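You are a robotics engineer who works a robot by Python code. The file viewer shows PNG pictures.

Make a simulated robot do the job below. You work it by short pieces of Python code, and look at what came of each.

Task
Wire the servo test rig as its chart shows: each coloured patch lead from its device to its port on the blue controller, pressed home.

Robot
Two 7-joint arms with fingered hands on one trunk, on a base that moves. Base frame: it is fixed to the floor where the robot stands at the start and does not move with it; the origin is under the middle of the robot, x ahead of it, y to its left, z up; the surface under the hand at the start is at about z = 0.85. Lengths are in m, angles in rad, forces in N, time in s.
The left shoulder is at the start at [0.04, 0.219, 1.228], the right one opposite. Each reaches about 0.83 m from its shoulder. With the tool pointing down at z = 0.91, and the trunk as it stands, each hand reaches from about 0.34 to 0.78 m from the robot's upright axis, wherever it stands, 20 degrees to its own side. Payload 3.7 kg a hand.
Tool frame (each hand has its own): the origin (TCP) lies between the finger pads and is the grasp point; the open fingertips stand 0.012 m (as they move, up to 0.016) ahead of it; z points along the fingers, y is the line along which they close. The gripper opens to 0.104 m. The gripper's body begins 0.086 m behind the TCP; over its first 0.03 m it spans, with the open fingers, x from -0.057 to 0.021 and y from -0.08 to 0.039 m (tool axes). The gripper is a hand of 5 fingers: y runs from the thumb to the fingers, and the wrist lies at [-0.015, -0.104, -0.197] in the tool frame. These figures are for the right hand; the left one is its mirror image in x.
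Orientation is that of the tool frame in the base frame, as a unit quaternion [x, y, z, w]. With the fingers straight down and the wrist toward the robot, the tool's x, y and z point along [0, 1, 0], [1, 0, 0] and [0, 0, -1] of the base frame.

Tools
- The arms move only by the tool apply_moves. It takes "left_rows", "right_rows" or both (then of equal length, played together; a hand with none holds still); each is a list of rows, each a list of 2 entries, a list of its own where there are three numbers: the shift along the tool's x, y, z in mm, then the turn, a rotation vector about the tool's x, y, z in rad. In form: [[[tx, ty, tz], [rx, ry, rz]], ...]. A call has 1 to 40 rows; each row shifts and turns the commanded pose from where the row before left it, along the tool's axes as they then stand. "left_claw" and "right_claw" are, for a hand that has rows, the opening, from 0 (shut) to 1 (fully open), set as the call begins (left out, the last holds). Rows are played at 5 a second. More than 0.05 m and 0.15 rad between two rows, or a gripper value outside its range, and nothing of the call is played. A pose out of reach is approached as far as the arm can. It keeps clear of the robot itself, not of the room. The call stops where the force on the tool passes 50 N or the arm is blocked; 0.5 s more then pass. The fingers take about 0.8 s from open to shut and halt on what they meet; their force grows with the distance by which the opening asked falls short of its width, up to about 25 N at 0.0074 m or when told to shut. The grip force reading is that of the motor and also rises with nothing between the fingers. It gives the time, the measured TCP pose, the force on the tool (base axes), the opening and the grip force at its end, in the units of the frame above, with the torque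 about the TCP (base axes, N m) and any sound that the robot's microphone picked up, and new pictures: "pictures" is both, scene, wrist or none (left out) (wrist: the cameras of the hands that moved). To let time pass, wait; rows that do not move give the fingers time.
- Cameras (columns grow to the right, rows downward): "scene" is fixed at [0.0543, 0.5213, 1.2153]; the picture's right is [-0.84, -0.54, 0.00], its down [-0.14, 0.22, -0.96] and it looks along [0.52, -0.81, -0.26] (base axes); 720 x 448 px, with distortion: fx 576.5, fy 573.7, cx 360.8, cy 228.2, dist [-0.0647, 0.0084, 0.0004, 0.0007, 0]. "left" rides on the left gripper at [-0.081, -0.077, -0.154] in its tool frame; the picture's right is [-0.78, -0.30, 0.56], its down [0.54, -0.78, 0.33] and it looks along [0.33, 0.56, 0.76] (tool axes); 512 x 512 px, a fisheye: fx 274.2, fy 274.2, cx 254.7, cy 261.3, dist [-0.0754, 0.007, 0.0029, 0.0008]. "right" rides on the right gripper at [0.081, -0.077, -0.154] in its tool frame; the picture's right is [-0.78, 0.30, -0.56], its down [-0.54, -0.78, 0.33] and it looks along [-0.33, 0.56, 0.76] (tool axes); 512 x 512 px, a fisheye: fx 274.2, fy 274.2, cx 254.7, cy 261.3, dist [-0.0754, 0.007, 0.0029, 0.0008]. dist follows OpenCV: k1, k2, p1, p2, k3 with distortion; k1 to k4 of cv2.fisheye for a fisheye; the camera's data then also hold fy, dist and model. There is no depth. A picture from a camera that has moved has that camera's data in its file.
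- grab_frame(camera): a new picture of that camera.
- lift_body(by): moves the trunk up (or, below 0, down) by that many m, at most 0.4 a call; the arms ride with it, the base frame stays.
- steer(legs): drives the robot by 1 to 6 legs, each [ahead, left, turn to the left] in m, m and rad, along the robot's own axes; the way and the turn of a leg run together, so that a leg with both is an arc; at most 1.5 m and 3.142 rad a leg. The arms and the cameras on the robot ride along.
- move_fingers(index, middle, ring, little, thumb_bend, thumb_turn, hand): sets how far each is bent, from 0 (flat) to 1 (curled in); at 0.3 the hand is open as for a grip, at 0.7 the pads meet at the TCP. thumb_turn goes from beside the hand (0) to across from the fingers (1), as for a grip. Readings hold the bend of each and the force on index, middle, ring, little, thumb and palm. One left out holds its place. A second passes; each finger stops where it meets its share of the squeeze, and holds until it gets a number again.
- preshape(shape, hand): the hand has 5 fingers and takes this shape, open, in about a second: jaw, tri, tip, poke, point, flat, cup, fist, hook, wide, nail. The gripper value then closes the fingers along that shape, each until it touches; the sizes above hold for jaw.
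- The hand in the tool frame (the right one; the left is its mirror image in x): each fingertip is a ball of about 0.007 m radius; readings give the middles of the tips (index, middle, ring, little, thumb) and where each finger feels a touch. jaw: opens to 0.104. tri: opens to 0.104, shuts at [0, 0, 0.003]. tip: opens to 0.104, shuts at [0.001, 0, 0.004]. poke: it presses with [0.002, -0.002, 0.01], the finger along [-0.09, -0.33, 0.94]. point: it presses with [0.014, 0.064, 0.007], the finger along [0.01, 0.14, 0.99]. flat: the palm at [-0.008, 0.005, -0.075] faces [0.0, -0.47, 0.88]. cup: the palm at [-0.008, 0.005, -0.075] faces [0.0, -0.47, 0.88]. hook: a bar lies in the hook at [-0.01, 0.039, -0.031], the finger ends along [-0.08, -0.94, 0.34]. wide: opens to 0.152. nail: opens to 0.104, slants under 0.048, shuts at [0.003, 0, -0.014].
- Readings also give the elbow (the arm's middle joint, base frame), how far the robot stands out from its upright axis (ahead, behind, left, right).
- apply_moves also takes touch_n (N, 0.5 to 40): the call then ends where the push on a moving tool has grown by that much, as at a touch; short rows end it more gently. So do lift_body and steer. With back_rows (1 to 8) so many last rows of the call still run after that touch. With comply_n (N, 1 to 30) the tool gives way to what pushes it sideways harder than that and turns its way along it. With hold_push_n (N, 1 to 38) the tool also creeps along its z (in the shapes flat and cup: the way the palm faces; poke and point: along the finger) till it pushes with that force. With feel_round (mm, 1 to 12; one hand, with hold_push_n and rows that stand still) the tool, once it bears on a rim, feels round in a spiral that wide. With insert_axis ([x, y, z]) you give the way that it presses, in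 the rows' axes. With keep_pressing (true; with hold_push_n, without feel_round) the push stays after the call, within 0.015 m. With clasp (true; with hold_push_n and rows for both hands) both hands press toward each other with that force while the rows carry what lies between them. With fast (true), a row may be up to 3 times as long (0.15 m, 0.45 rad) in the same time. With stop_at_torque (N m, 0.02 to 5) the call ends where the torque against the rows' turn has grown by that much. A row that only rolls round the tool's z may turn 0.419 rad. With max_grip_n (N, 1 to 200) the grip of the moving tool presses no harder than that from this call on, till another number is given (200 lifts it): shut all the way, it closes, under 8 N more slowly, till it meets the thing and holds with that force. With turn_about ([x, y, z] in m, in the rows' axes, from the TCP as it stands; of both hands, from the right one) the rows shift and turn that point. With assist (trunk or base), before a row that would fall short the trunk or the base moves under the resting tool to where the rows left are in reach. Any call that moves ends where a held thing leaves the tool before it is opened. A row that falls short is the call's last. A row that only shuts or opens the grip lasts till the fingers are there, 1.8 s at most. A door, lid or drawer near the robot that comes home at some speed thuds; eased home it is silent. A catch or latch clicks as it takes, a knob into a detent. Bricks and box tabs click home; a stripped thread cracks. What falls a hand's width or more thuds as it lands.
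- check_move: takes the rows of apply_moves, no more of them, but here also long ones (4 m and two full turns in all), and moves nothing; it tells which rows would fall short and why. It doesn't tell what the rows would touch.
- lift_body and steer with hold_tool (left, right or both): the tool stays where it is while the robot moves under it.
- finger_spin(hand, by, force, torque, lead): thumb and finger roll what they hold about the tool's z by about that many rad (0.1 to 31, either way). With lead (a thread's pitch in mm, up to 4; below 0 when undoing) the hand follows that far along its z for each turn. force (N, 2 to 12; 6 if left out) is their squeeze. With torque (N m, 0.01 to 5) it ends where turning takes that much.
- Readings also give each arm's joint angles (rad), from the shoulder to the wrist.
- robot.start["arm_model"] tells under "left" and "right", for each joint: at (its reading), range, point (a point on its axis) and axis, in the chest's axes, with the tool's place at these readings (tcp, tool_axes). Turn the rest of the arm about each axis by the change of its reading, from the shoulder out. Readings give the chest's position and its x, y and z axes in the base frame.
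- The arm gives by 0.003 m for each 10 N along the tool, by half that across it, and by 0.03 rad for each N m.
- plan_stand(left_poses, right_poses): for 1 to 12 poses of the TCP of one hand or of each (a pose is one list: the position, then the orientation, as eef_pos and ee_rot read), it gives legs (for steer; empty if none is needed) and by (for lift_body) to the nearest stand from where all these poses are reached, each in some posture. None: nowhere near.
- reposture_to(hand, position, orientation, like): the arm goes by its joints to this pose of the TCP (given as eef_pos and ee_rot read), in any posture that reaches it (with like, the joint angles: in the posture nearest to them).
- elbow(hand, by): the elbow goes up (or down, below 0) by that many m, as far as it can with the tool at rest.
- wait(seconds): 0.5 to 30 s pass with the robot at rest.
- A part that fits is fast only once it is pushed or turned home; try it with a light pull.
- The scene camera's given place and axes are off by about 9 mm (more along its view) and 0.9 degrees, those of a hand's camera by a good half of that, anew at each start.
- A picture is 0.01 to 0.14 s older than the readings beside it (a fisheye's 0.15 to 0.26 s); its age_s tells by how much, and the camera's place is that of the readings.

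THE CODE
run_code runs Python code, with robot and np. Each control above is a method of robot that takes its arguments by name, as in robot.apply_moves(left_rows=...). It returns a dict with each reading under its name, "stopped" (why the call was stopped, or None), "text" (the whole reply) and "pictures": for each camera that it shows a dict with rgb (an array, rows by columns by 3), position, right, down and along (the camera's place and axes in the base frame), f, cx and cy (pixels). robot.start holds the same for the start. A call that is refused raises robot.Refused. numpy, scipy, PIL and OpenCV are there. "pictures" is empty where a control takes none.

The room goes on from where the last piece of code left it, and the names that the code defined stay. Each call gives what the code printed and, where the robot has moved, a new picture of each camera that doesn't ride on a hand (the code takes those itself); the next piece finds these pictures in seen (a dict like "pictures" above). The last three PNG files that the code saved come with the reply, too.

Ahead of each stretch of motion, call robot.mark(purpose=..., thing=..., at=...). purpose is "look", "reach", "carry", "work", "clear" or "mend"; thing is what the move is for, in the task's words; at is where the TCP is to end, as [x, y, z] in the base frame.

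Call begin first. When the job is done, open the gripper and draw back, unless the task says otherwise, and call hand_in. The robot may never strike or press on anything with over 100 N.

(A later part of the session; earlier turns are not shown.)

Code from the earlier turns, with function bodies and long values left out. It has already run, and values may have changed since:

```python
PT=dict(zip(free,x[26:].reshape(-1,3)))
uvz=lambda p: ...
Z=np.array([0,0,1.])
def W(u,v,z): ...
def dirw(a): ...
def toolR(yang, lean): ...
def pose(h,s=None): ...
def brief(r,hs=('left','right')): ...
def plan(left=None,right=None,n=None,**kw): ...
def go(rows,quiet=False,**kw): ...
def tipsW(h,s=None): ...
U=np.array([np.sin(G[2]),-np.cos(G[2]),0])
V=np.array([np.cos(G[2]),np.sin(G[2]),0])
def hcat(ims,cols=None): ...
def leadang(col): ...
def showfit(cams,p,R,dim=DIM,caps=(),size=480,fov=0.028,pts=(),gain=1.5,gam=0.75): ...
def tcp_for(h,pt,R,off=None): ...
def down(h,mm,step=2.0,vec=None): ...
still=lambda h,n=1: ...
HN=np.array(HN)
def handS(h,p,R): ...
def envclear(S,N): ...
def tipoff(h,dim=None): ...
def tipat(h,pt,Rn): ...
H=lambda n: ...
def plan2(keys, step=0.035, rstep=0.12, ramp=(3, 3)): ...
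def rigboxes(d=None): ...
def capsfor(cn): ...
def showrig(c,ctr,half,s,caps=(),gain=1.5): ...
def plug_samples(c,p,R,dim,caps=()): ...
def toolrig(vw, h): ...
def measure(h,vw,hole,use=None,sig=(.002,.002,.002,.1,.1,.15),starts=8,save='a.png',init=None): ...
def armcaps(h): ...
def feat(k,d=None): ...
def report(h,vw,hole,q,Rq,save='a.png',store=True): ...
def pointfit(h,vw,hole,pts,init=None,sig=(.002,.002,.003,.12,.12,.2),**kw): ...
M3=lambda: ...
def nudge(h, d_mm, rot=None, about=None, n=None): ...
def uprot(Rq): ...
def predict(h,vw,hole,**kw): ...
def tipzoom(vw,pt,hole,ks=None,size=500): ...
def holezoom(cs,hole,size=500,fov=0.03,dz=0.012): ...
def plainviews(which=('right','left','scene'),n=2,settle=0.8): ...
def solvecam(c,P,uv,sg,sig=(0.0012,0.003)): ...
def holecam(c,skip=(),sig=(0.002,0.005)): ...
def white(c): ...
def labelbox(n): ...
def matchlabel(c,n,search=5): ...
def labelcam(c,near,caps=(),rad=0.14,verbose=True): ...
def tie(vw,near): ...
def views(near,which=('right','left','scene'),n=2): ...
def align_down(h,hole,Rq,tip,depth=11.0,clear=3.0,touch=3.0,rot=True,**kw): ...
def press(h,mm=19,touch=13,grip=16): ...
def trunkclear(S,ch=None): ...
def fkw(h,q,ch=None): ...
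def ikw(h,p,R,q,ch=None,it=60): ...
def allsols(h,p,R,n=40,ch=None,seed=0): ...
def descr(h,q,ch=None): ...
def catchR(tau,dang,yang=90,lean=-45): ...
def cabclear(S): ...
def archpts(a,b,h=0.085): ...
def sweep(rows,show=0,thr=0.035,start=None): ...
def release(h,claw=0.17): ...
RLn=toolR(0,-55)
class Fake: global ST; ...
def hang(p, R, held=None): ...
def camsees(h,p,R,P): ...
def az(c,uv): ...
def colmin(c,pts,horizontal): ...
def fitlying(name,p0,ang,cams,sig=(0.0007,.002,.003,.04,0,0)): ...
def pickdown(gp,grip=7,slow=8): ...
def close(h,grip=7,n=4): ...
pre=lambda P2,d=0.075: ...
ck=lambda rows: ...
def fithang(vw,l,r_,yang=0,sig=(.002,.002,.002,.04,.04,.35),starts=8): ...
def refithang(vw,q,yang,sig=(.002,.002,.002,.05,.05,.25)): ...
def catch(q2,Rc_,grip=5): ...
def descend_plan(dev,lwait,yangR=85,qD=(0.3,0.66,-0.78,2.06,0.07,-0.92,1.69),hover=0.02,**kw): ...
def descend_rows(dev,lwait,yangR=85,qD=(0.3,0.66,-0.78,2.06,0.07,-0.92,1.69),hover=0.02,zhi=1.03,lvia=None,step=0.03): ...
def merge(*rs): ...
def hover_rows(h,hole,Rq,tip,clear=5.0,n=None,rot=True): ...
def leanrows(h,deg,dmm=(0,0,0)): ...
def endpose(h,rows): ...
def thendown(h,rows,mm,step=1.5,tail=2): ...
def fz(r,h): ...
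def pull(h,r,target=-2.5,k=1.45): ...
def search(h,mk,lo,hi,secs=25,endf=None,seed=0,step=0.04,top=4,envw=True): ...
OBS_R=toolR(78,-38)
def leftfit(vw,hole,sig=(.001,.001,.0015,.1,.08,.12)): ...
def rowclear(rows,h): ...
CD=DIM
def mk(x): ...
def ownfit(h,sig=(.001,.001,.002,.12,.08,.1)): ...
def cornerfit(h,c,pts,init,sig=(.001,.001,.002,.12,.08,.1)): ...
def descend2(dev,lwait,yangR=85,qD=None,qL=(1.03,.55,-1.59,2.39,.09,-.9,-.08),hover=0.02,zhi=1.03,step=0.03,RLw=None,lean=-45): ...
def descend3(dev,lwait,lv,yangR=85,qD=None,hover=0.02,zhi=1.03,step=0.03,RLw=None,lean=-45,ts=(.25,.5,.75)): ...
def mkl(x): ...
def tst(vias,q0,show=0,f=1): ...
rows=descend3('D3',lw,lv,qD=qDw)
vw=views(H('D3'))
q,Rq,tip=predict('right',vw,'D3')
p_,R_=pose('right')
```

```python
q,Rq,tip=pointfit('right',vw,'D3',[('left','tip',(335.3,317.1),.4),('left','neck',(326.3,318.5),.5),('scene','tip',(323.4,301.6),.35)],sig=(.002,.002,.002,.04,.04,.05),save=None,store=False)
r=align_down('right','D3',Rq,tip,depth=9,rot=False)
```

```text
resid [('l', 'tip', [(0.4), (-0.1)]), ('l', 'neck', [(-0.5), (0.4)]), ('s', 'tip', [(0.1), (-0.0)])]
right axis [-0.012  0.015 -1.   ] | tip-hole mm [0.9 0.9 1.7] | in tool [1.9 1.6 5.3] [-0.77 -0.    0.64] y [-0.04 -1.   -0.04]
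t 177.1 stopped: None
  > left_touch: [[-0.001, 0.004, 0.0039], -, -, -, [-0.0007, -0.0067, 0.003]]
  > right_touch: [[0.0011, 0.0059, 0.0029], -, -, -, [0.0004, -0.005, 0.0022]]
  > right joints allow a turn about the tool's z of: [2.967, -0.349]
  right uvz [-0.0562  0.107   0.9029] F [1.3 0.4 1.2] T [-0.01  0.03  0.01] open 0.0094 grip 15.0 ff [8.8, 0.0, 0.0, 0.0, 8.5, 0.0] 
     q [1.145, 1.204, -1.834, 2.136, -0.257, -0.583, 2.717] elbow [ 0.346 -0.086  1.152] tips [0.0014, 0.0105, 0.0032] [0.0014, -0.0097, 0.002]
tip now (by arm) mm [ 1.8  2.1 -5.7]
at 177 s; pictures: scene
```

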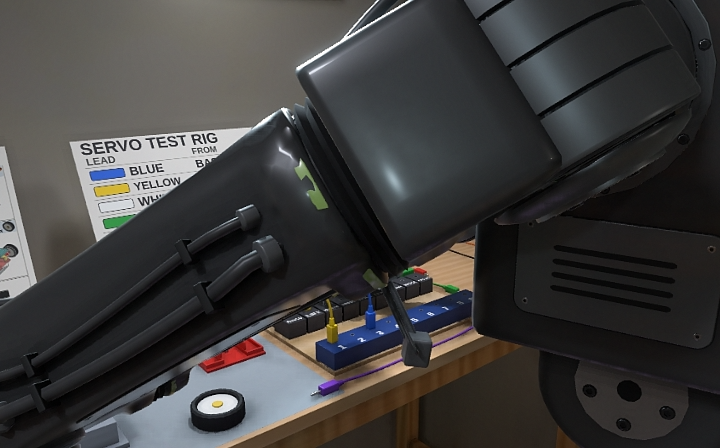

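```python
vw=views(H('D3'))
q,Rq,tip=predict('right',vw,'D3')
p_,R_=pose('right'); print(np.round(M3()@R_,2)); print(envclear(handS('right',p_-Z*.010,R_),HN)[:4])
rows=leanrows('right',7); pe,Re=endpose('right',rows); print(envclear(handS('right',pe-Z*.010,Re),HN)[:4]); sweep(rows)
print([np.round(uvz(t),3) for t in tipsW('right')])
```

```text
cam [-1.5 -0.1  2.1  0.1  0.1  1.5] C1(0.91 1.2,2.3 r0.1) C2(0.93 1.9,2.3 r0.2) C3(0.91 2.3,2.7 r0.3) D1(0.93 0.8,0.8 r0.4) D2(0.88 1.7,1.2 r0.1)
  cam [ 0.4 -0.  -0.   1.9  0.4  1.1] C1(0.94 -0.5,-0.1 r0.5) C2(0.98 -0.6,0.3 r0.1) C3(0.99 -0.6,0.1 r0.3) C4(0.99 -0.5,0.7 r0.3) C5(0.97 -0.6,0.6 r0.2) D1(0.95 -0.2,0.6 r0.2) D2(0.72 -0.3,0.3 r0.1) D3(0.79 -0.2,0.9 r0.4) D4(0.92 -0.1,1.2 r0.8) D6(0.89 -0.6,-0.3 r0.8) D7(0.93 -0.7,-0.3 r0.8)
right axis [ 0.004 -0.006 -1.   ] | tip-hole mm [ 1.6 -1.2 -5. ] | in tool [2.  0.8 5. ] [-0.78 -0.02  0.63] y [-0.02 -1.   -0.06]
[[-0.63  0.09 -0.77]
 [ 0.04  1.    0.08]
 [ 0.77  0.02 -0.63]]
[(0.002, 'servo', 'little'), (0.004, 'dev', 'thumb'), (0.012, 'horn', 'middle'), (0.014, 'sonar', 'little')]
[(0.005, 'dev', 'thumb'), (0.007, 'servo', 'index'), (0.014, 'horn', 'ring'), (0.021, 'sonar', 'little')]
  rows 3 near: [(0.013, 'r:servo', 'index', 0), (0.014, 'r:dev', 'thumb', 0), (0.017, 'r:horn', 'ring', 0), (0.021, 'r:sonar', 'little', 0), (0.031, 'r:lead', 'yellow', 'index', 0)]
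  end right [ 1.27  1.18 -1.91  2.17 -0.03 -0.68  2.51] elbow [ 0.34 -0.07  1.16] min margin 0.34
[array([-0.058,  0.116,  0.903]), array([-0.006,  0.099,  0.934]), array([0.011, 0.095, 0.926]), array([0.021, 0.092, 0.919]), array([-0.059,  0.096,  0.903])]
at 177 s; pictures: a.png
```

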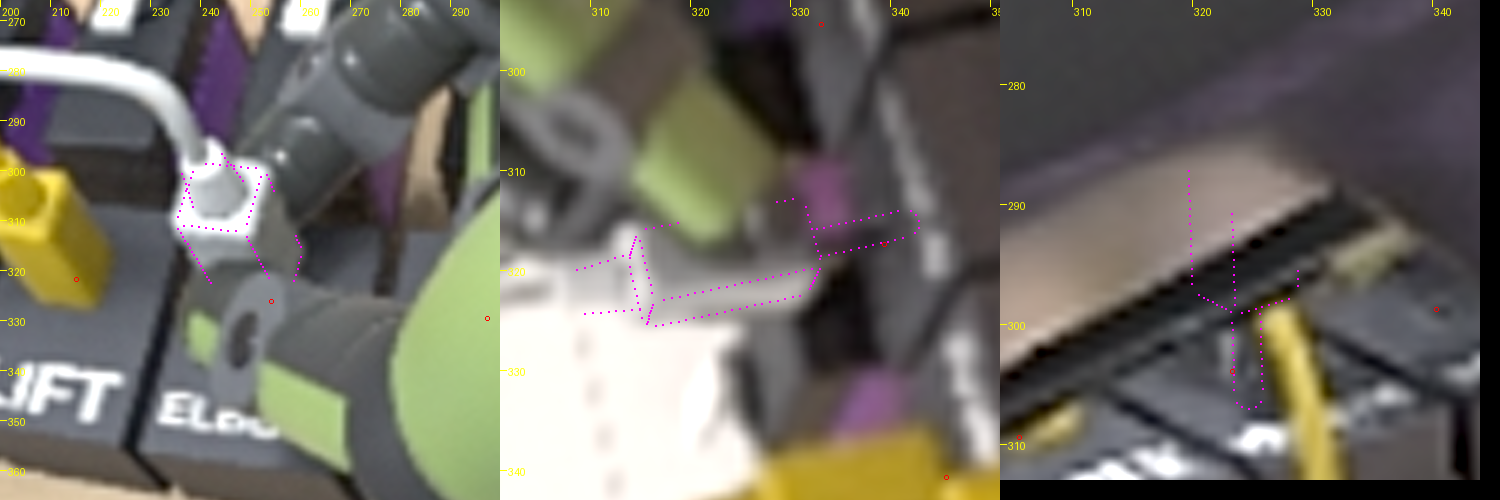

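```python
r=go(leanrows('right',7),quiet=True)
r=press('right',18.5,17,20)
if 'snap' in r['text']: r=pull('right',r,k=1.45)
```

```text
t 181.7 stopped: None
  > left_mean force: [-0.18, 0.13, -0.04]
  > left_touch: [[-0.0007, 0.0041, 0.0034], -, -, -, [-0.0012, -0.0067, 0.0027]]
  > right_mean force: [-0.3, -0.36, 14.02]
  > right_touch: [[0.0008, 0.0058, 0.0026], -, -, -, [0.002, -0.0054, 0.0024]]
  > right joints allow a turn about the tool's z of: [1.745, -0.524]
  > heard: snap
  right uvz [-0.0575  0.1063  0.8913] F [ 0.1  1.1 13.5] T [0.01 0.06 0.  ] open 0.0092 grip 20.2 ff [20.0, 0.0, 0.0, 0.0, 19.9, 0.0] 
     q [1.201, 1.159, -1.88, 2.138, -0.112, -0.67, 2.553] elbow [ 0.333 -0.072  1.154] tips [0.001, 0.0106, 0.0027] [0.0021, -0.009, 0.0023]
went [ -0.6   1.  -10.8]
  from 14.0 N up 11.0: force [4.24, 2.16, -1.84] rose 1.2 []
at 183 s; pictures: scene
```

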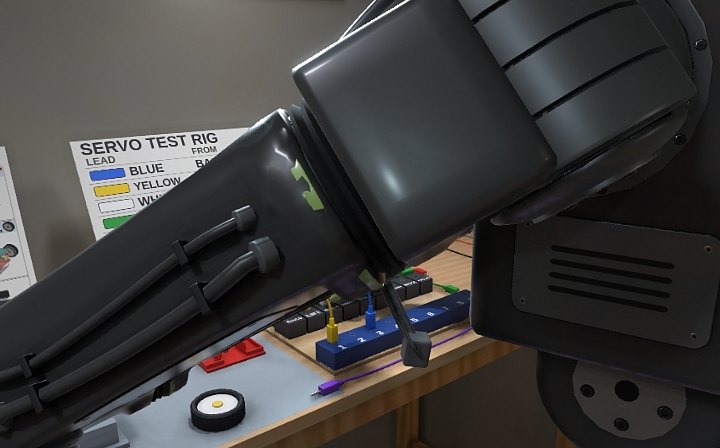

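```python
robot.mark(purpose='clear',thing='white plug in the ELBOW socket',at=[float(x) for x in W(.19,.115,.96)])
r=release('right',0.15); brief(r,['right'])
vw=views(H('C5'),('left',)); q,Rq,tip=leftfit(vw,'C5')
hcat(showfit([vw['left']],q,Rq,CD,size=500,fov=0.03,gain=1.2)).save('a.png')
p,R=pose('right'); pl0,Rl0=pose('left'); pT,RT=tipat('left',H('C5')+Z*.008,RLn)
ob=W(.19,.115,.96)
vr=[(p-R[:,2]*.025,R),(W(.06,.115,.955),toolR(80,-40)),(W(.15,.115,.96),OBS_R),(ob,OBS_R)]
vl=[(pl0,Rl0),(W(-.07,-.035,.975),RT),(pT+Z*.03-V*.012-U*.01,RT),(pT,RT)]
rows=plan2(dict(right=vr,left=vl),step=.025); st=sweep(rows); print(ck(rows)); print(camsees('right',ob,OBS_R,H('C5')),camsees('right',ob,OBS_R,H('C5')+Z*.04))
```

```text
t 184.1 stopped: None
  > left_touch: [[-0.0011, 0.0046, 0.0037], -, -, -, [-0.0012, -0.0066, 0.003]]
  > right_touch: [[0.0003, 0.0139, 0.0035], -, -, -, [-0.005, -0.0146, 0.0112]]
  > right joints allow a turn about the tool's z of: [1.745, -0.524]
  right uvz [-0.0564  0.106   0.8925] F [ 0.4 -0.4  1.1] T [0.01 0.   0.  ] open 0.0138 grip 0.0 ff [1.0, 0.1, 0.0, 0.1, 0.5, 0.0] 
     q [1.208, 1.164, -1.88, 2.15, -0.084, -0.677, 2.532] elbow [ 0.337 -0.073  1.155] tips [0.0018, 0.0126, 0.0036] [0.0, -0.0133, 0.0017]
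  cam [-0.  -0.4 -0.6  1.4  1.   1.2] C1(0.93 -0.4,0.2 r0.4) C2(0.98 -0.6,0.7 r0.1) C3(0.98 -0.6,0.6 r0.1) C4(0.99 -0.5,0.9 r0.1) C5(0.97 -0.5,0.8 r0.0) C6(0.97 -0.5,0.7 r0.1) C7(0.93 -0.5,1.1 r0.3) C8(0.98 -0.5,0.9 r0.1) C9(0.80 -0.5,0.7 r0.1) D4(0.83 0.2,2.1 r1.6) D6(0.84 -0.5,0.2 r0.4) D7(0.93 -0.5,0.2 r0.5)
left plug: change [-0.8  0.3  0.3] [-4.4  0.6 -1.8] score -253 | axis [ 0.08   0.016 -0.997] | tip-hole mm [-109.   -29.9   67.7] | in tool [-3.4 -0.9  4.8] [-0.85 -0.09  0.53]
  rows 14 near: [(0.008, 'r:dev', 'thumb', 0), (0.009, 'r:servo', 'index', 0), (0.015, 'r:horn', 'ring', 0), (0.021, 'r:sonar', 'little', 0), (0.028, 'l:lead', 'blue', 'thumb', 8), (0.03, 'l:ctrl', 'thumb', 13), (0.034, 'r:lead', 'yellow', 'thumb', 0)]
  end right [ 1.28  1.85 -1.72  2.06  1.28 -0.27  1.1 ] elbow [ 0.42 -0.26  1.23] min margin 0.27
  end left [ 0.88  0.12 -1.67  1.98 -0.13 -0.94 -0.03] elbow [-0.41 -0.18  1.01] min margin 0.14
  sep [0.17 0.18 0.2  0.2  0.22]
every row is in reach
[ 75. 413.] [ 53. 406.]
at 184 s; pictures: scene, a.png
```

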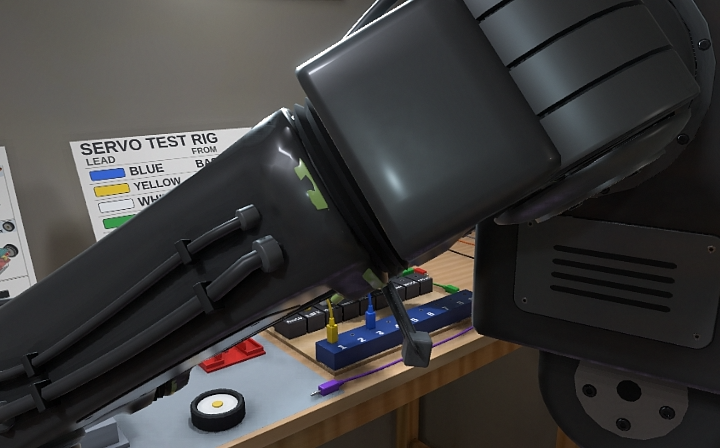

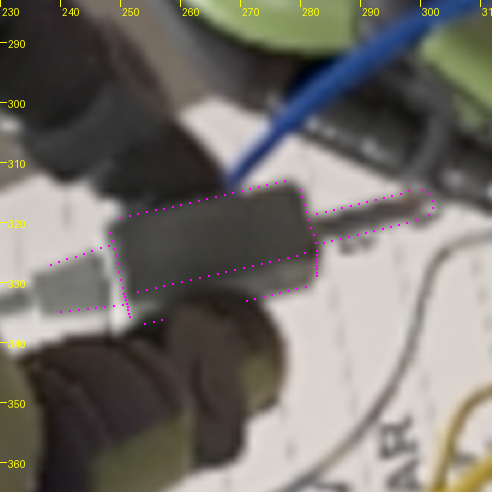

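```python
def hoverfor(n,lean=45,dz=0.0225):
    yg=leadang(n[:-1])+(-90 if n[-1]=='A' else 90); R=toolR(yg,lean); p=PT[n].copy(); p[2]=0.855+dz
    return tcp_for('right',p+dirw(yg+90)*.0015,R,np.array([0,-.0005,.004])),R
pg,Rg_=hoverfor('greenB'); print(uvz(pg),np.round(M3()@Rg_,2))
for s_ in allsols('right',pg-Z*.02,Rg_,n=40): print(descr('right',s_))
with Fake(st):
    for vias in ([(W(.2,.2,.98),toolR(125,0)),(pg+Z*.03,Rg_),(pg,Rg_)],[(W(.2,.2,.98),toolR(135,-20)),(pg+Z*.03,Rg_),(pg,Rg_)],[(W(.2,.2,.98),toolR(115,20)),(pg+Z*.03,Rg_),(pg,Rg_)]):
        sweep(plan(right=vias,step=.03),show=5)
```

```text
[0.1744 0.3574 0.8803] [[ 0.   -1.   -0.  ]
 [-0.71 -0.    0.71]
 [-0.71  0.   -0.71]]
[ 0.88  0.27  0.98  0.82 -2.76  1.43  0.64] elbow [ 0.13 -0.02  1.03] margin 0.11 clear (0.083, 'ctrl') trunk 0.16
[ 1.49  0.88 -2.41  0.82 -2.63 -0.65 -2.92] elbow [ 0.27 -0.01  1.18] margin 0.08 clear (0.112, 'table') trunk 0.24
[ 0.8   0.34  0.75  0.82  0.62 -1.38 -2.41] elbow [ 0.15 -0.03  1.02] margin 0.60 clear (0.071, 'ctrl') trunk 0.16
[ 1.02  0.21  1.3   0.82  0.06 -1.47 -2.66] elbow [ 0.11 -0.    1.05] margin 0.34 clear (0.099, 'bat') trunk 0.16
[ 1.19  0.97 -1.68  0.82 -0.27  0.63  0.58] elbow [ 0.29 -0.04  1.14] margin 0.78 clear (0.112, 'table') trunk 0.25
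[ 1.53  0.39  2.53  0.82  1.95  1.16 -0.  ] elbow [0.14 0.03 1.18] margin 0.03 clear (0.112, 'table') trunk 0.20
[ 1.31  0.95 -1.95  0.82  0.01  0.62  0.45] elbow [ 0.28 -0.03  1.15] margin 0.61 clear (0.112, 'table') trunk 0.25
[1.27 0.21 1.85 0.82 2.64 1.41 0.22] elbow [0.1  0.02 1.11] margin 0.22 clear (0.112, 'table') trunk 0.18
[ 1.43  0.91 -2.24  0.82  0.32  0.63  0.3 ] elbow [ 0.27 -0.02  1.17] margin 0.32 clear (0.112, 'table') trunk 0.25
[ 0.67  0.69 -0.13  0.82  1.48 -1.03 -2.19] elbow [ 0.24 -0.06  1.03] margin 0.78 clear (0.112, 'table') trunk 0.21
[ 0.72  0.8  -0.45  0.82 -1.38  0.9   0.94] elbow [ 0.27 -0.06  1.05] margin 0.78 clear (0.112, 'table') trunk 0.22
[ 0.7   0.77 -0.34  0.82  1.66 -0.94 -2.19] elbow [ 0.26 -0.06  1.04] margin 0.78 clear (0.112, 'table') trunk 0.22
[ 0.8   0.88 -0.73  0.82  2.01 -0.81 -2.24] elbow [ 0.28 -0.06  1.07] margin 0.76 clear (0.112, 'table') trunk 0.23
[1.45 0.31 2.31 0.82 2.18 1.26 0.05] elbow [0.12 0.03 1.16] margin 0.26 clear (0.112, 'table') trunk 0.19
[ 0.9   0.93 -1.01  0.82  2.26 -0.73 -2.31] elbow [ 0.29 -0.05  1.09] margin 0.61 clear (0.112, 'table') trunk 0.24
   0 True sep 0.229 [ 1.26  1.84 -1.69  2.05  1.34 -0.28  1.01]
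   5 True sep 0.262 [ 1.3   1.65 -1.48  1.83  1.69 -0.69  0.25]
   10 True sep 0.301 [ 1.34  1.44 -1.43  1.63  1.65 -0.83 -0.35]
   15 True sep 0.356 [ 1.24  1.27 -1.39  1.37  1.9  -0.65 -1.25]
   20 True sep 0.401 [ 0.99  1.   -1.15  0.9   2.31 -0.7  -2.25]
   21 True sep 0.401 [ 0.97  0.99 -1.14  0.88  2.32 -0.7  -2.27]
  rows 22 near: [(0.021, 'r:chart1', 'index', 19), (0.021, 'r:table', 'index', 21), (0.022, 'r:chart0', 'index', 21), (0.028, 'r:chart2', 'middle', 19), (0.031, 'r:wheel', 'thumb', 21)]
  end right [ 0.97  0.99 -1.14  0.88  2.32 -0.7  -2.27] elbow [ 0.3  -0.05  1.11] min margin 0.46
   0 True sep 0.229 [ 1.24  1.84 -1.68  2.04  1.41 -0.27  0.95]
   5 True sep 0.261 [ 1.42  1.59 -1.65  1.58  2.26 -0.79 -0.25]
   10 True sep 0.302 [ 1.47  1.28 -1.59  1.18  2.24 -1.13 -0.84]
   15 True sep 0.351 [ 1.4   1.18 -1.53  1.12  2.18 -0.92 -1.41]
   20 True sep 0.400 [ 1.09  1.04 -1.31  0.94  2.41 -0.67 -2.25]
   22 True sep 0.401 [ 1.04  1.   -1.28  0.88  2.44 -0.67 -2.32]
  rows 23 near: [(0.021, 'r:chart1', 'index', 20), (0.021, 'r:table', 'index', 22), (0.022, 'r:chart0', 'index', 22), (0.028, 'r:chart2', 'middle', 20), (0.031, 'r:wheel', 'thumb', 22)]
  end right [ 1.04  1.   -1.28  0.88  2.44 -0.67 -2.32] elbow [ 0.3  -0.05  1.12] min margin 0.42
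   0 True sep 0.228 [ 1.28  1.84 -1.7   2.06  1.28 -0.29  1.07]
   5 True sep 0.255 [ 1.31  1.67 -1.47  2.03  1.14 -0.8   0.83]
   10 True sep 0.292 [ 1.33  1.46 -1.44  1.94  0.93 -0.98  0.4 ]
   15 True sep 0.343 [ 1.31  1.37 -1.51  1.65  1.21 -0.53 -0.49]
   20 True sep 0.400 [ 1.06  1.03 -1.24  0.93  2.35 -0.69 -2.23]
   22 True sep 0.401 [ 1.01  0.99 -1.22  0.88  2.39 -0.68 -2.3 ]
  rows 23 near: [(0.021, 'r:chart1', 'index', 20), (0.021, 'r:table', 'index', 22), (0.022, 'r:chart0', 'index', 22), (0.028, 'r:chart2', 'middle', 20), (0.031, 'r:wheel', 'thumb', 22)]
  end right [ 1.01  0.99 -1.22  0.88  2.39 -0.68 -2.3 ] elbow [ 0.3  -0.05  1.12] min margin 0.45
at 184 s; pictures: none, as the robot has not moved
```

```python
robot.mark(purpose='carry',thing='white plug to controller port 5',at=[float(x) for x in pT])
r=go(rows)
vw=views(H('C5'))
q,Rq,tip=leftfit(vw,'C5'); report('left',vw,'C5',q,Rq)
tipzoom(vw,tip,'C5').save('b.png')
```

```text
t 188.0 stopped: None
  > left_touch: [[-0.0016, 0.0045, 0.0038], -, -, -, [-0.0002, -0.0071, 0.0029]]
  > left joints allow a turn about the tool's z of: [1.92, -1.571]
  > right joints allow a turn about the tool's z of: [2.618, 0.0]
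  right uvz [0.1912 0.1131 0.9595] F [-0.7  0.4 -0.3] T [-0.01  0.02  0.01] open 0.0137 grip 0.0 ff [0.0, 0.0, 0.1, 0.0, 0.1, 0.0] 
     q [1.255, 1.854, -1.709, 2.082, 1.22, -0.257, 1.155] elbow [ 0.417 -0.254  1.229] tips [0.0015, 0.0153, 0.0039] [0.0004, -0.016, 0.0023]
  left uvz [ 0.0012 -0.0038  0.9192] F [ 0.7  0.5 -0.6] T [ 0.    0.   -0.02] open 0.004 grip 4.9 ff [6.0, 0.0, 0.0, 0.0, 6.0, 0.0] 
     q [0.869, 0.127, -1.67, 1.998, -0.133, -0.948, -0.035] elbow [-0.408 -0.18   1.007] tips [-0.0015, 0.0098, 0.0046] [-0.0008, -0.0127, 0.0027]
  cam [-0.5 -0.5  1.1  0.4  1.1  0.3] C5(0.95 -0.3,0.9 r0.2) C6(0.88 0.4,1.3 r0.6) C7(0.99 -0.1,1.3 r0.1) C8(0.99 0.1,1.3 r0.1) C9(0.99 0.2,1.3 r0.0) D3(0.99 -0.7,0.7 r0.2) D4(0.99 -0.6,0.8 r0.2) D5(0.98 -0.4,0.8 r0.0) D6(0.99 -0.3,0.9 r0.0) D7(0.99 -0.2,1.1 r0.1)
  cam [-0.  -0.1  1.2  0.   1.1  1. ] C1(0.97 0.7,1.4 r0.3) C2(0.98 0.4,0.9 r0.3) C3(0.94 0.6,0.7 r0.3) C4(0.93 0.6,1.8 r1.1) C5(0.91 0.1,0.7 r0.3) C6(0.96 -0.2,-0.3 r0.5) C7(0.95 -0.2,-0.2 r0.2) C8(0.95 -0.1,0.2 r0.5) C9(0.92 -0.3,-0.3 r0.0) D4(0.87 -0.0,0.2 r0.3) D5(0.88 0.1,0.8 r0.3) D7(0.77 -0.5,-0.7 r1.0)
left plug: change [-0.3 -0.6  0.2] [-3.2  0.8 -3.2] score -167 | axis [ 0.049  0.016 -0.999] | tip-hole mm [ 0.9 -2.2  6.8] | in tool [-3.7 -1.5  4.6] [-0.84 -0.04  0.54]
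left axis [ 0.049  0.016 -0.999] | tip-hole mm [ 0.9 -2.2  6.8] | in tool [-3.7 -1.5  4.6] [-0.84 -0.04  0.54] y [0.03 0.99 0.12]
at 188 s; pictures: scene, a.png, b.png
```

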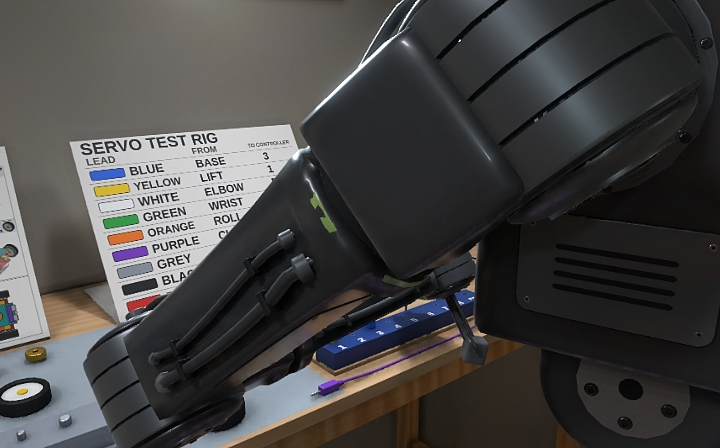

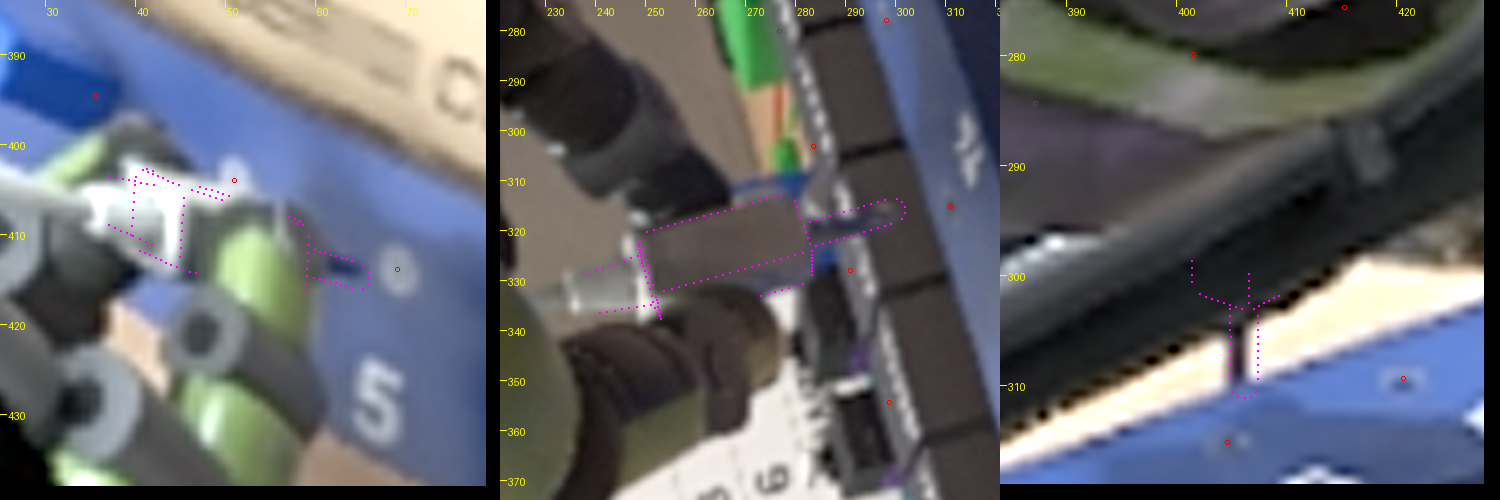

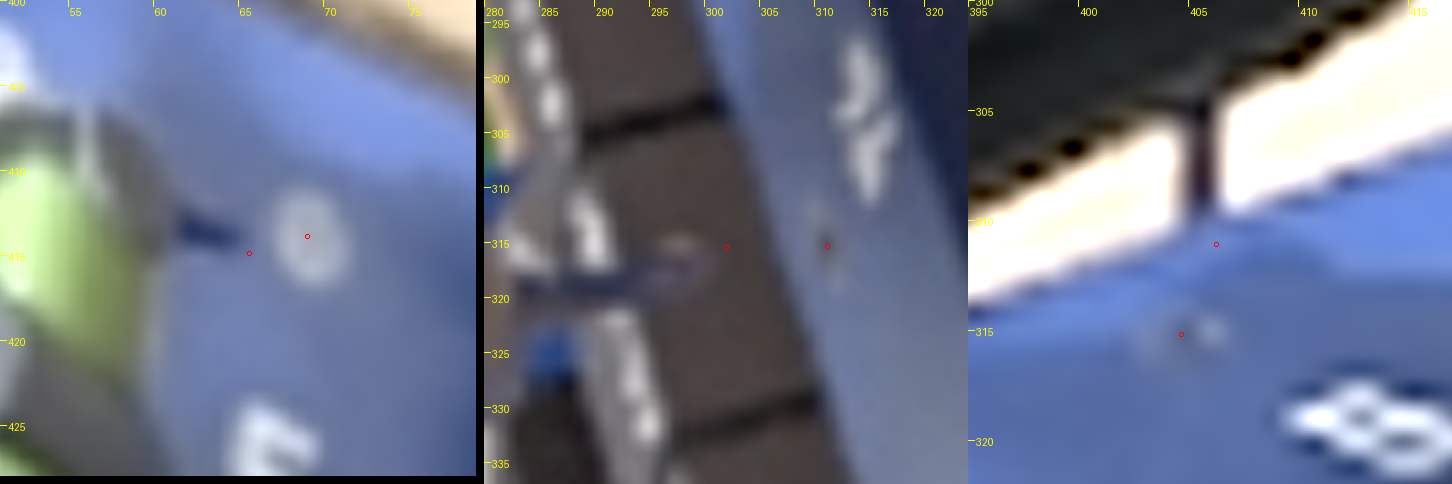

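```python
q,Rq,tip=pointfit('left',vw,'C5',[('left','tip',(299.3,316.5),.5),('left','neck',(282.5,320.5),.5),('scene','tip',(405.7,310.2),.3),('right','tip',(64.5,414.4),.4)],sig=(.001,.001,.0015,.04,.04,.05),save=None)
robot.mark(purpose='work',thing='white plug into controller port 5',at=[float(x) for x in pose('left')[0]-Z*.022])
r=align_down('left','C5',Rq,tip,depth=9,rot=True)
```

```text
resid [('l', 'tip', [(0.8), (0.0)]), ('l', 'neck', [(-0.5), (0.8)]), ('s', 'tip', [(0.3), (-0.1)]), ('r', 'tip', [(0.2), (-0.0)])]
left axis [ 0.027  0.036 -0.999] | tip-hole mm [ 0.7 -1.8  6.5] | in tool [-4.  -1.1  4.7] [-0.83 -0.06  0.56] y [0.02 0.99 0.13]
t 190.4 stopped: stopped in row 10 (left hand): the force on the tool changed by as much as was asked; the commanded pose now lies on the row's line, as far along as the tool got
  > left_touch: [[-0.0011, 0.0039, 0.0036], -, -, -, [0.0, -0.0066, 0.0031]]
  > left joints allow a turn about the tool's z of: [1.745, -1.571]
  > stopped in row 10 (left hand): the force on the tool changed by as much as was asked; the commanded pose now lies on the row's line, as far along as the tool got
  left uvz [ 0.0024 -0.0006  0.9112] F [ 0.  -0.5  2.1] T [ 0.01 -0.01 -0.01] open 0.0042 grip 4.7 ff [6.2, 0.0, 0.1, 0.0, 6.0, 0.0] 
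     q [0.885, 0.115, -1.67, 1.969, -0.08, -0.946, -0.049] elbow [-0.404 -0.177  1.006] tips [-0.0012, 0.0088, 0.0045] [-0.0005, -0.0115, 0.0029]
tip now (by arm) mm [ 2.4  2.2 -0.9]
at 190 s; pictures: scene
```

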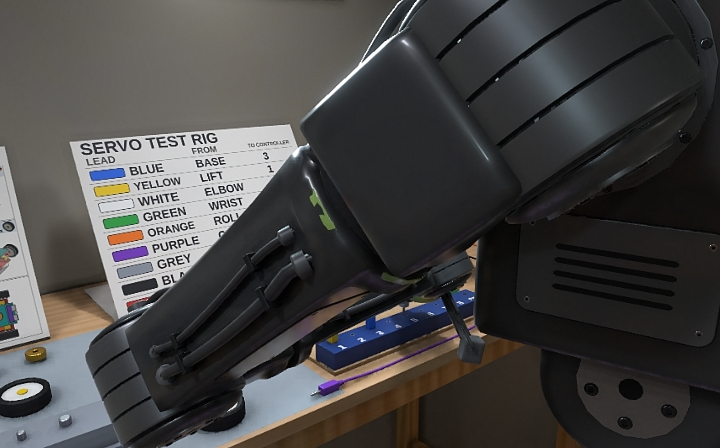

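```python
vw=views(H('C5'))
q,Rq,tip=leftfit(vw,'C5'); report('left',vw,'C5',q,Rq)
tipzoom(vw,tip,'C5').save('b.png')
```

```text
cam [-1.  -0.5  1.4  1.   0.7  0.7] C4(0.84 -0.4,1.3 r0.3) C6(0.79 0.6,1.7 r0.4) C7(0.99 0.4,1.7 r0.1) C8(0.99 0.7,1.7 r0.1) C9(0.99 0.8,1.7 r0.0) D3(0.98 -0.3,0.9 r0.1) D4(0.99 -0.2,1.1 r0.0) D5(0.98 -0.2,1.1 r0.1) D6(0.99 0.2,1.2 r0.1) D7(0.99 0.2,1.3 r0.0)
  cam [ 1.3 -1.2  0.1  0.3  2.   0.7] C1(0.97 -2.4,1.7 r0.2) C2(0.98 -2.8,1.6 r0.2) C3(0.93 -2.6,1.7 r0.2) C4(0.89 -2.3,3.2 r1.3) C5(0.88 -2.5,2.3 r0.4) C6(0.94 -2.6,1.3 r0.5) C7(0.95 -2.1,1.8 r0.2) C8(0.94 -2.1,1.3 r0.1) C9(0.95 -2.0,1.2 r0.1) D4(0.90 -1.7,1.2 r0.1) D5(0.89 -1.8,0.8 r0.4) D7(0.78 -1.7,1.3 r0.1)
left plug: change [-0.   0.3 -1.1] [4.1 3.  2.8] score -163 | axis [-0.075  0.052 -0.996] | tip-hole mm [-1.   2.5 -1.2] | in tool [-3.1 -0.8  4.1] [-0.79 -0.13  0.59]
left axis [-0.075  0.052 -0.996] | tip-hole mm [-1.   2.5 -1.2] | in tool [-3.1 -0.8  4.1] [-0.79 -0.13  0.59] y [-0.07  0.99  0.13]
at 190 s; pictures: a.png, b.png
```

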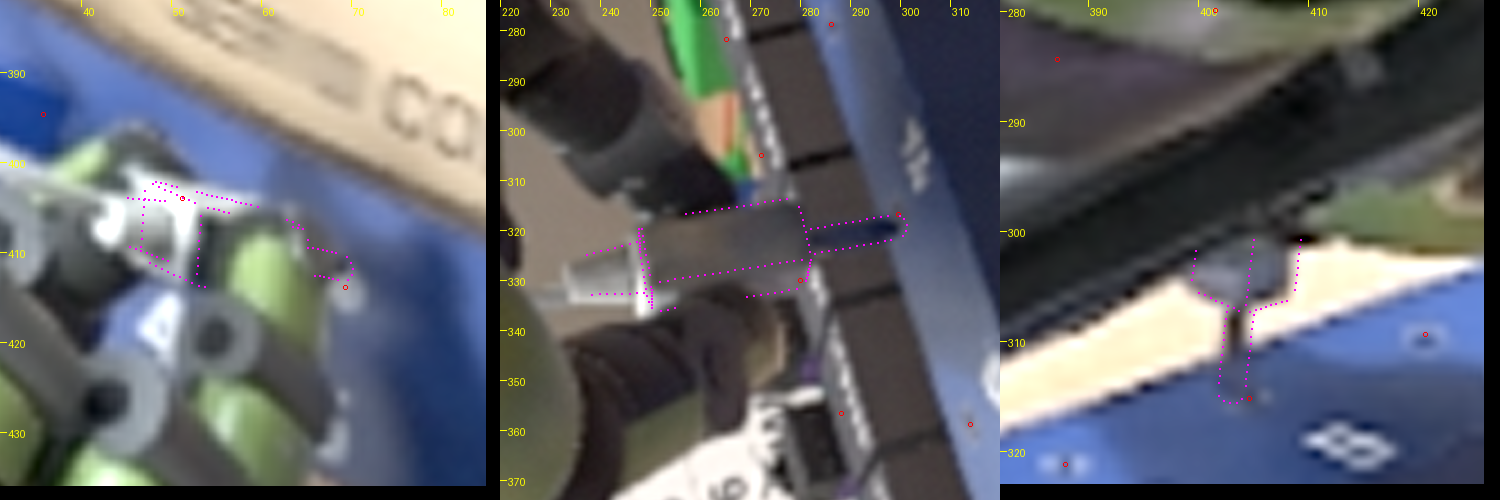

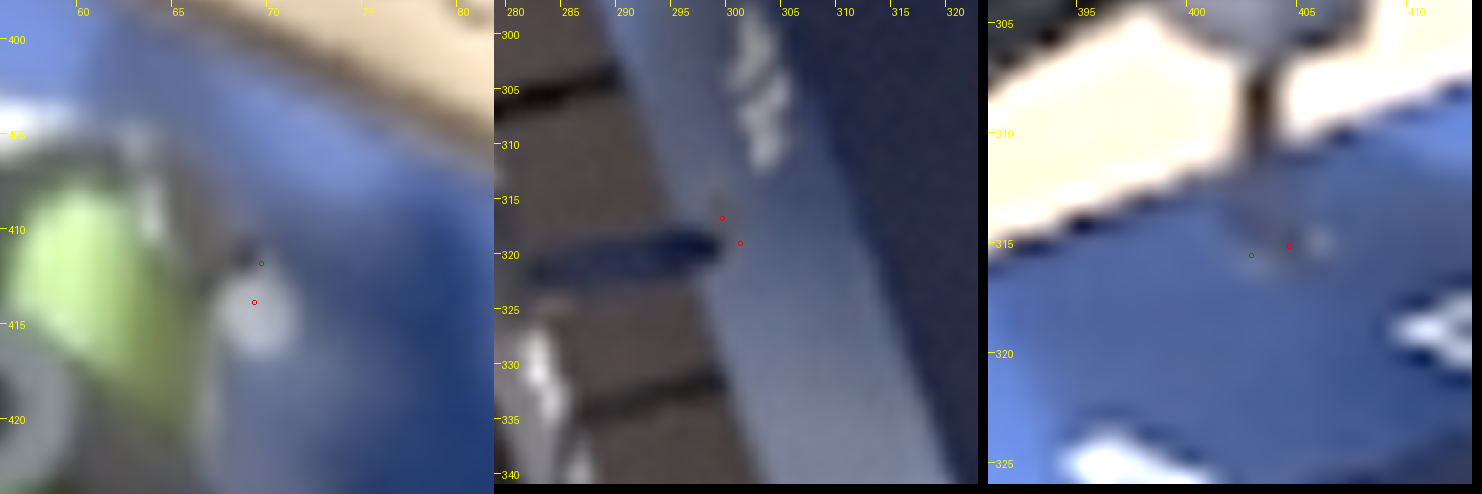

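```python
print('settled',uvz(pose('left')[0]))
p0_=pose('left')[0]
r=go(nudge('left',(-0.5,-2.7,2.0),n=2),quiet=True); print('end',np.round(M3()@(pose('left')[0]-p0_)*1000,1),r['left_contact_force'])
vw=views(H('C5')); print('settled',np.round(M3()@(pose('left')[0]-p0_)*1000,1))
q,Rq,tip=leftfit(vw,'C5'); report('left',vw,'C5',q,Rq)
tipzoom(vw,tip,'C5').save('b.png')
```

```text
settled [0.0008 0.     0.9113]
end [-1.2 -3.8  1. ] [-0.8, -0.2, -0.1]
  cam [-0.8 -0.6  1.6  0.3  0.6  1.7] C5(0.86 0.3,1.7 r0.2) C6(0.85 0.8,1.9 r0.6) C7(0.99 0.4,1.9 r0.1) C8(0.99 0.7,1.9 r0.1) C9(0.99 0.8,1.9 r0.1) D3(0.99 -0.3,1.1 r0.1) D4(0.99 -0.3,1.2 r0.1) D5(0.98 -0.2,1.2 r0.1) D6(0.99 -0.1,1.3 r0.1) D7(0.99 0.2,1.4 r0.0)
  cam [ 0.2 -0.6 -0.1  1.7  0.4 -0.4] C1(0.97 -0.6,1.2 r0.3) C2(0.98 -0.7,1.1 r0.1) C3(0.93 -0.4,1.1 r0.2) C4(0.87 -0.4,2.2 r0.9) C5(0.89 -0.6,1.3 r0.2) C6(0.94 -0.9,0.3 r1.1) C7(0.96 -0.3,1.3 r0.1) C8(0.96 -0.1,1.6 r0.5) C9(0.95 0.0,1.8 r0.8) D4(0.91 -0.6,0.3 r0.7) D5(0.88 -0.4,0.8 r0.2) D7(0.79 -0.4,0.8 r0.3)
settled [-2.1 -2.6  1.2]
left plug: change [-0.2 -0.2  0.2] [-2.4 -2.  -2.6] score -155 | axis [-0.031  0.02  -0.999] | tip-hole mm [-2.2 -1.2  1. ] | in tool [-3.4 -1.   4. ] [-0.82 -0.09  0.57]
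left axis [-0.031  0.02  -0.999] | tip-hole mm [-2.2 -1.2  1. ] | in tool [-3.4 -1.   4. ] [-0.82 -0.09  0.57] y [-0.01  0.99  0.14]
at 191 s; pictures: scene, a.png, b.png
```

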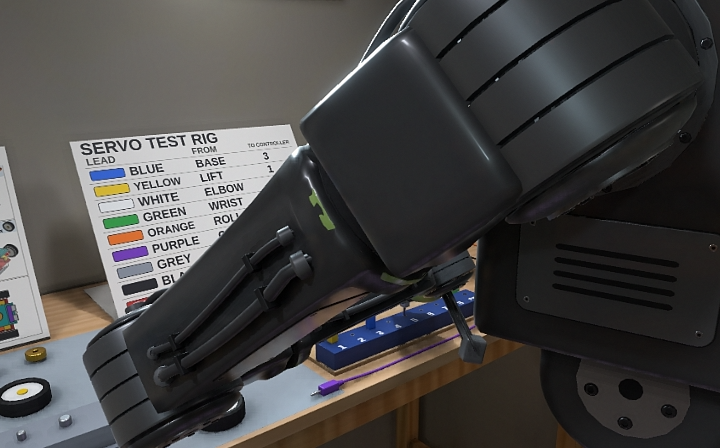

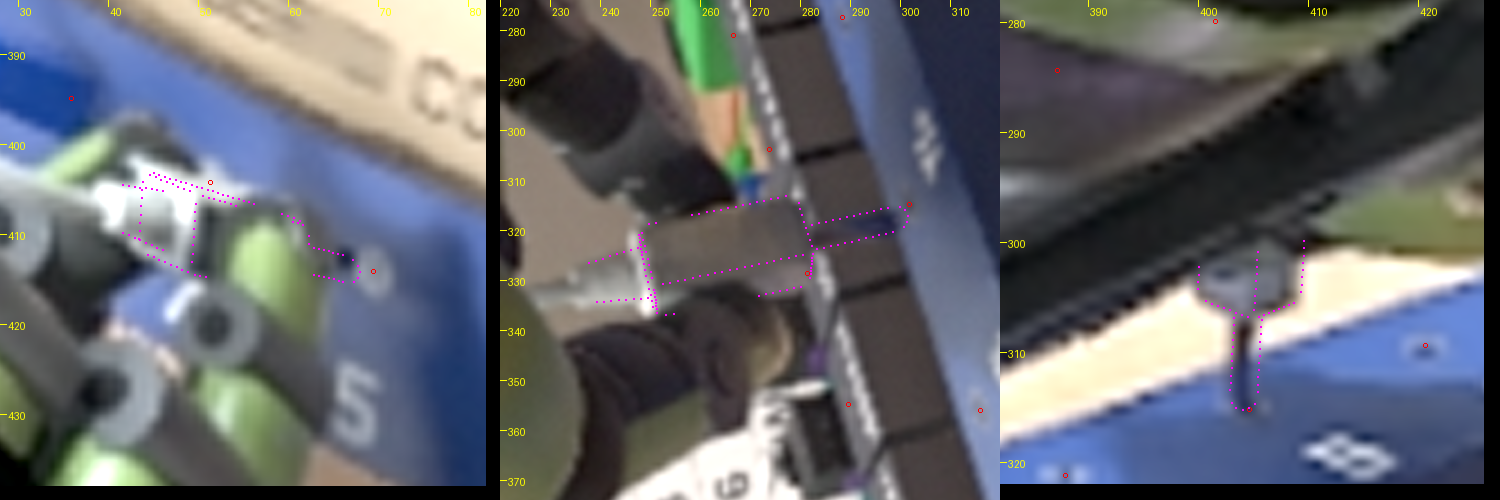

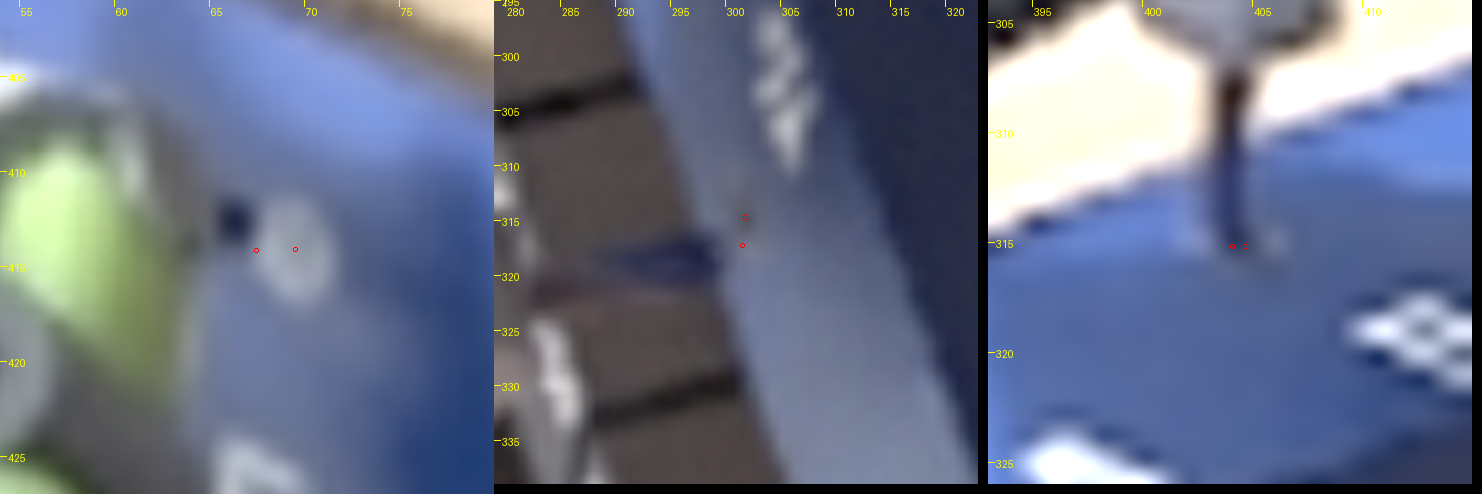

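```python
tip=H('C5')+M3().T@np.array([-2.0,-0.8,1.0])/1000
r=align_down('left','C5',Rq,tip,depth=8,rot=False)
vw=views(H('C5')); q,Rq,tip=leftfit(vw,'C5'); report('left',vw,'C5',q,Rq)
```

```text
t 193.8 stopped: stopped in row 9 (left hand): the force on the tool changed by as much as was asked; the commanded pose now lies on the row's line, as far along as the tool got
  > left_touch: [[-0.0007, 0.0032, 0.0037], -, -, -, [-0.0007, -0.0074, 0.0028]]
  > left joints allow a turn about the tool's z of: [1.745, -1.571]
  > stopped in row 9 (left hand): the force on the tool changed by as much as was asked; the commanded pose now lies on the row's line, as far along as the tool got
  left uvz [ 0.0023 -0.0023  0.907 ] F [-0.   0.5  2. ] T [-0.    0.01  0.01] open 0.0041 grip 4.7 ff [5.5, 0.0, 0.0, 0.0, 5.8, 0.0] 
     q [0.869, 0.115, -1.676, 1.965, -0.096, -0.944, -0.049] elbow [-0.404 -0.177  1.006] tips [-0.0013, 0.01, 0.0046] [-0.0001, -0.0126, 0.0031]
tip now (by arm) mm [ 1.6 -0.4 -4.5]
  cam [-0.9 -0.5  1.5  1.2  0.7  1.2] C5(0.72 -7.8,3.7 r8.1) C6(0.74 0.7,1.8 r0.5) C7(0.99 0.3,1.8 r0.0) C8(0.99 0.6,1.9 r0.1) C9(0.99 0.7,1.8 r0.0) D3(0.98 -0.3,1.1 r0.0) D4(0.99 -0.3,1.2 r0.0) D5(0.98 -0.2,1.2 r0.1) D6(0.99 0.1,1.3 r0.1) D7(0.99 0.1,1.4 r0.0)
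  cam [ 0.3 -0.8 -0.2  2.2  0.8  0.8] C1(0.97 -0.7,1.2 r0.2) C2(0.98 -0.9,1.2 r0.2) C3(0.94 -0.7,1.2 r0.3) C4(0.91 -0.5,2.9 r1.2) C5(0.77 -0.9,1.7 r0.2) C6(0.91 -1.2,0.8 r1.1) C7(0.94 -0.5,1.7 r0.2) C8(0.94 -0.6,2.3 r0.7) C9(0.94 -0.7,1.4 r0.1) D4(0.86 -0.4,1.3 r0.1) D5(0.79 -0.6,1.3 r0.1)
left plug: change [-0.2 -0.  -0.2] [1.  0.5 5.2] score -161 | axis [-0.049  0.028 -0.998] | tip-hole mm [-0.5 -1.  -5.5] | in tool [-3.3 -1.   3.8] [-0.81 -0.11  0.58]
left axis [-0.049  0.028 -0.998] | tip-hole mm [-0.5 -1.  -5.5] | in tool [-3.3 -1.   3.8] [-0.81 -0.11  0.58] y [-0.08  0.99  0.08]
at 194 s; pictures: scene, a.png
```

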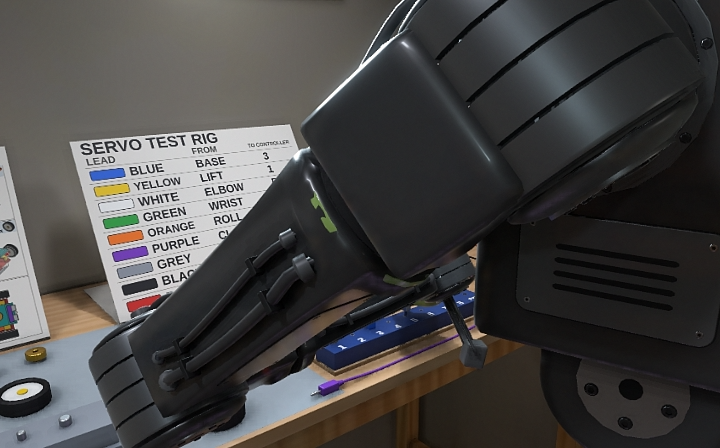

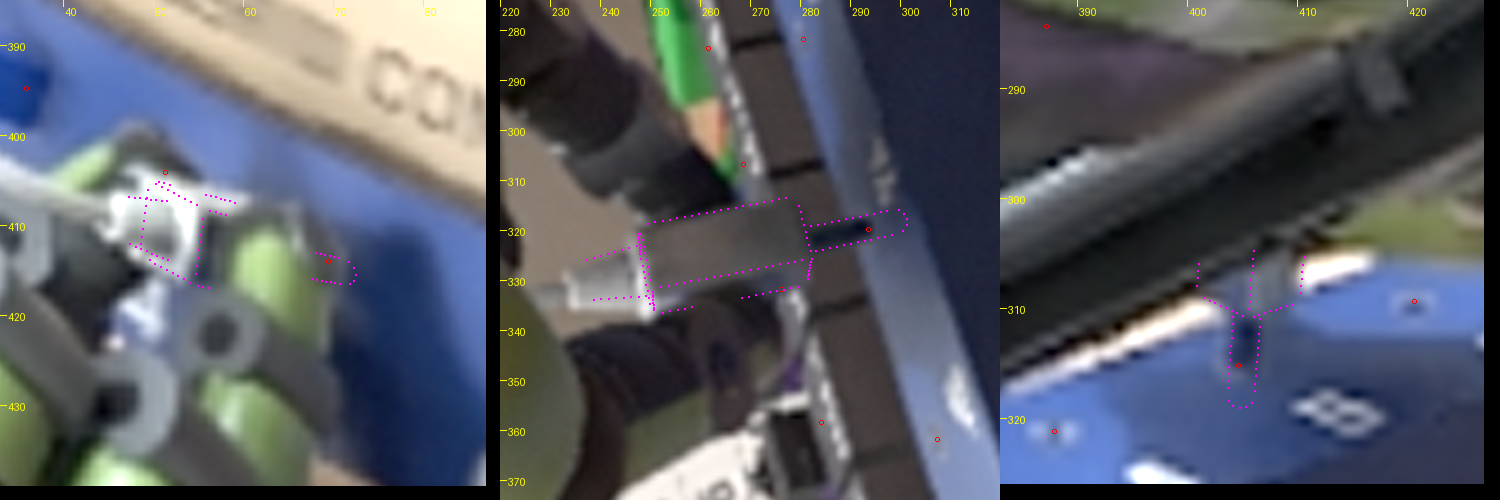

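```python
def press2(h,mm=18.5,touch=17,grip=16,lat=(0,0)):
    z0=uvz(pose(h)[0]); rows=merge(nudge(h,(lat[0],lat[1],0),n=1)); rows[h+'_rows']+=down(h,mm,1.5)[h+'_rows']+still(h,2)[h+'_rows']
    r=go(rows,touch_n=touch,max_grip_n=grip,**{h+'_claw':0.0}); print('went',np.round((uvz(pose(h)[0])-z0)*1000,1)); return r
r=press2('left',18.5,17,16,(-.7,.4))
if 'snap' in r['text']: r=pull('left',r,k=1.5)
```

```text
t 197.2 stopped: None
  > left_mean force: [1.14, 2.36, 14.61]
  > left_touch: [[-0.0022, 0.0029, 0.0036], -, -, -, [0.0016, -0.0059, 0.0026]]
  > right_mean force: [0.06, -0.05, 0.02]
  > left joints allow a turn about the tool's z of: [1.745, -1.571]
  > heard: snap
  left uvz [ 0.0026 -0.0012  0.895 ] F [-2.8  1.3 15.6] T [ 0.03 -0.04  0.03] open 0.003 grip 16.2 ff [14.6, 0.1, 0.0, 0.1, 17.7, 0.0] 
     q [0.841, 0.122, -1.679, 1.932, -0.133, -0.901, -0.042] elbow [-0.402 -0.184  0.998] tips [-0.0021, 0.008, 0.0047] [0.0012, -0.011, 0.0026]
went [  1.8   1.  -10.9]
  from 14.6 N up 11.0: force [1.15, 0.42, 2.29] rose 1.7 []
  from 2.3 N up 3.2: force [1.28, -1.04, -4.31] rose 4.4 []
at 200 s; pictures: scene
```

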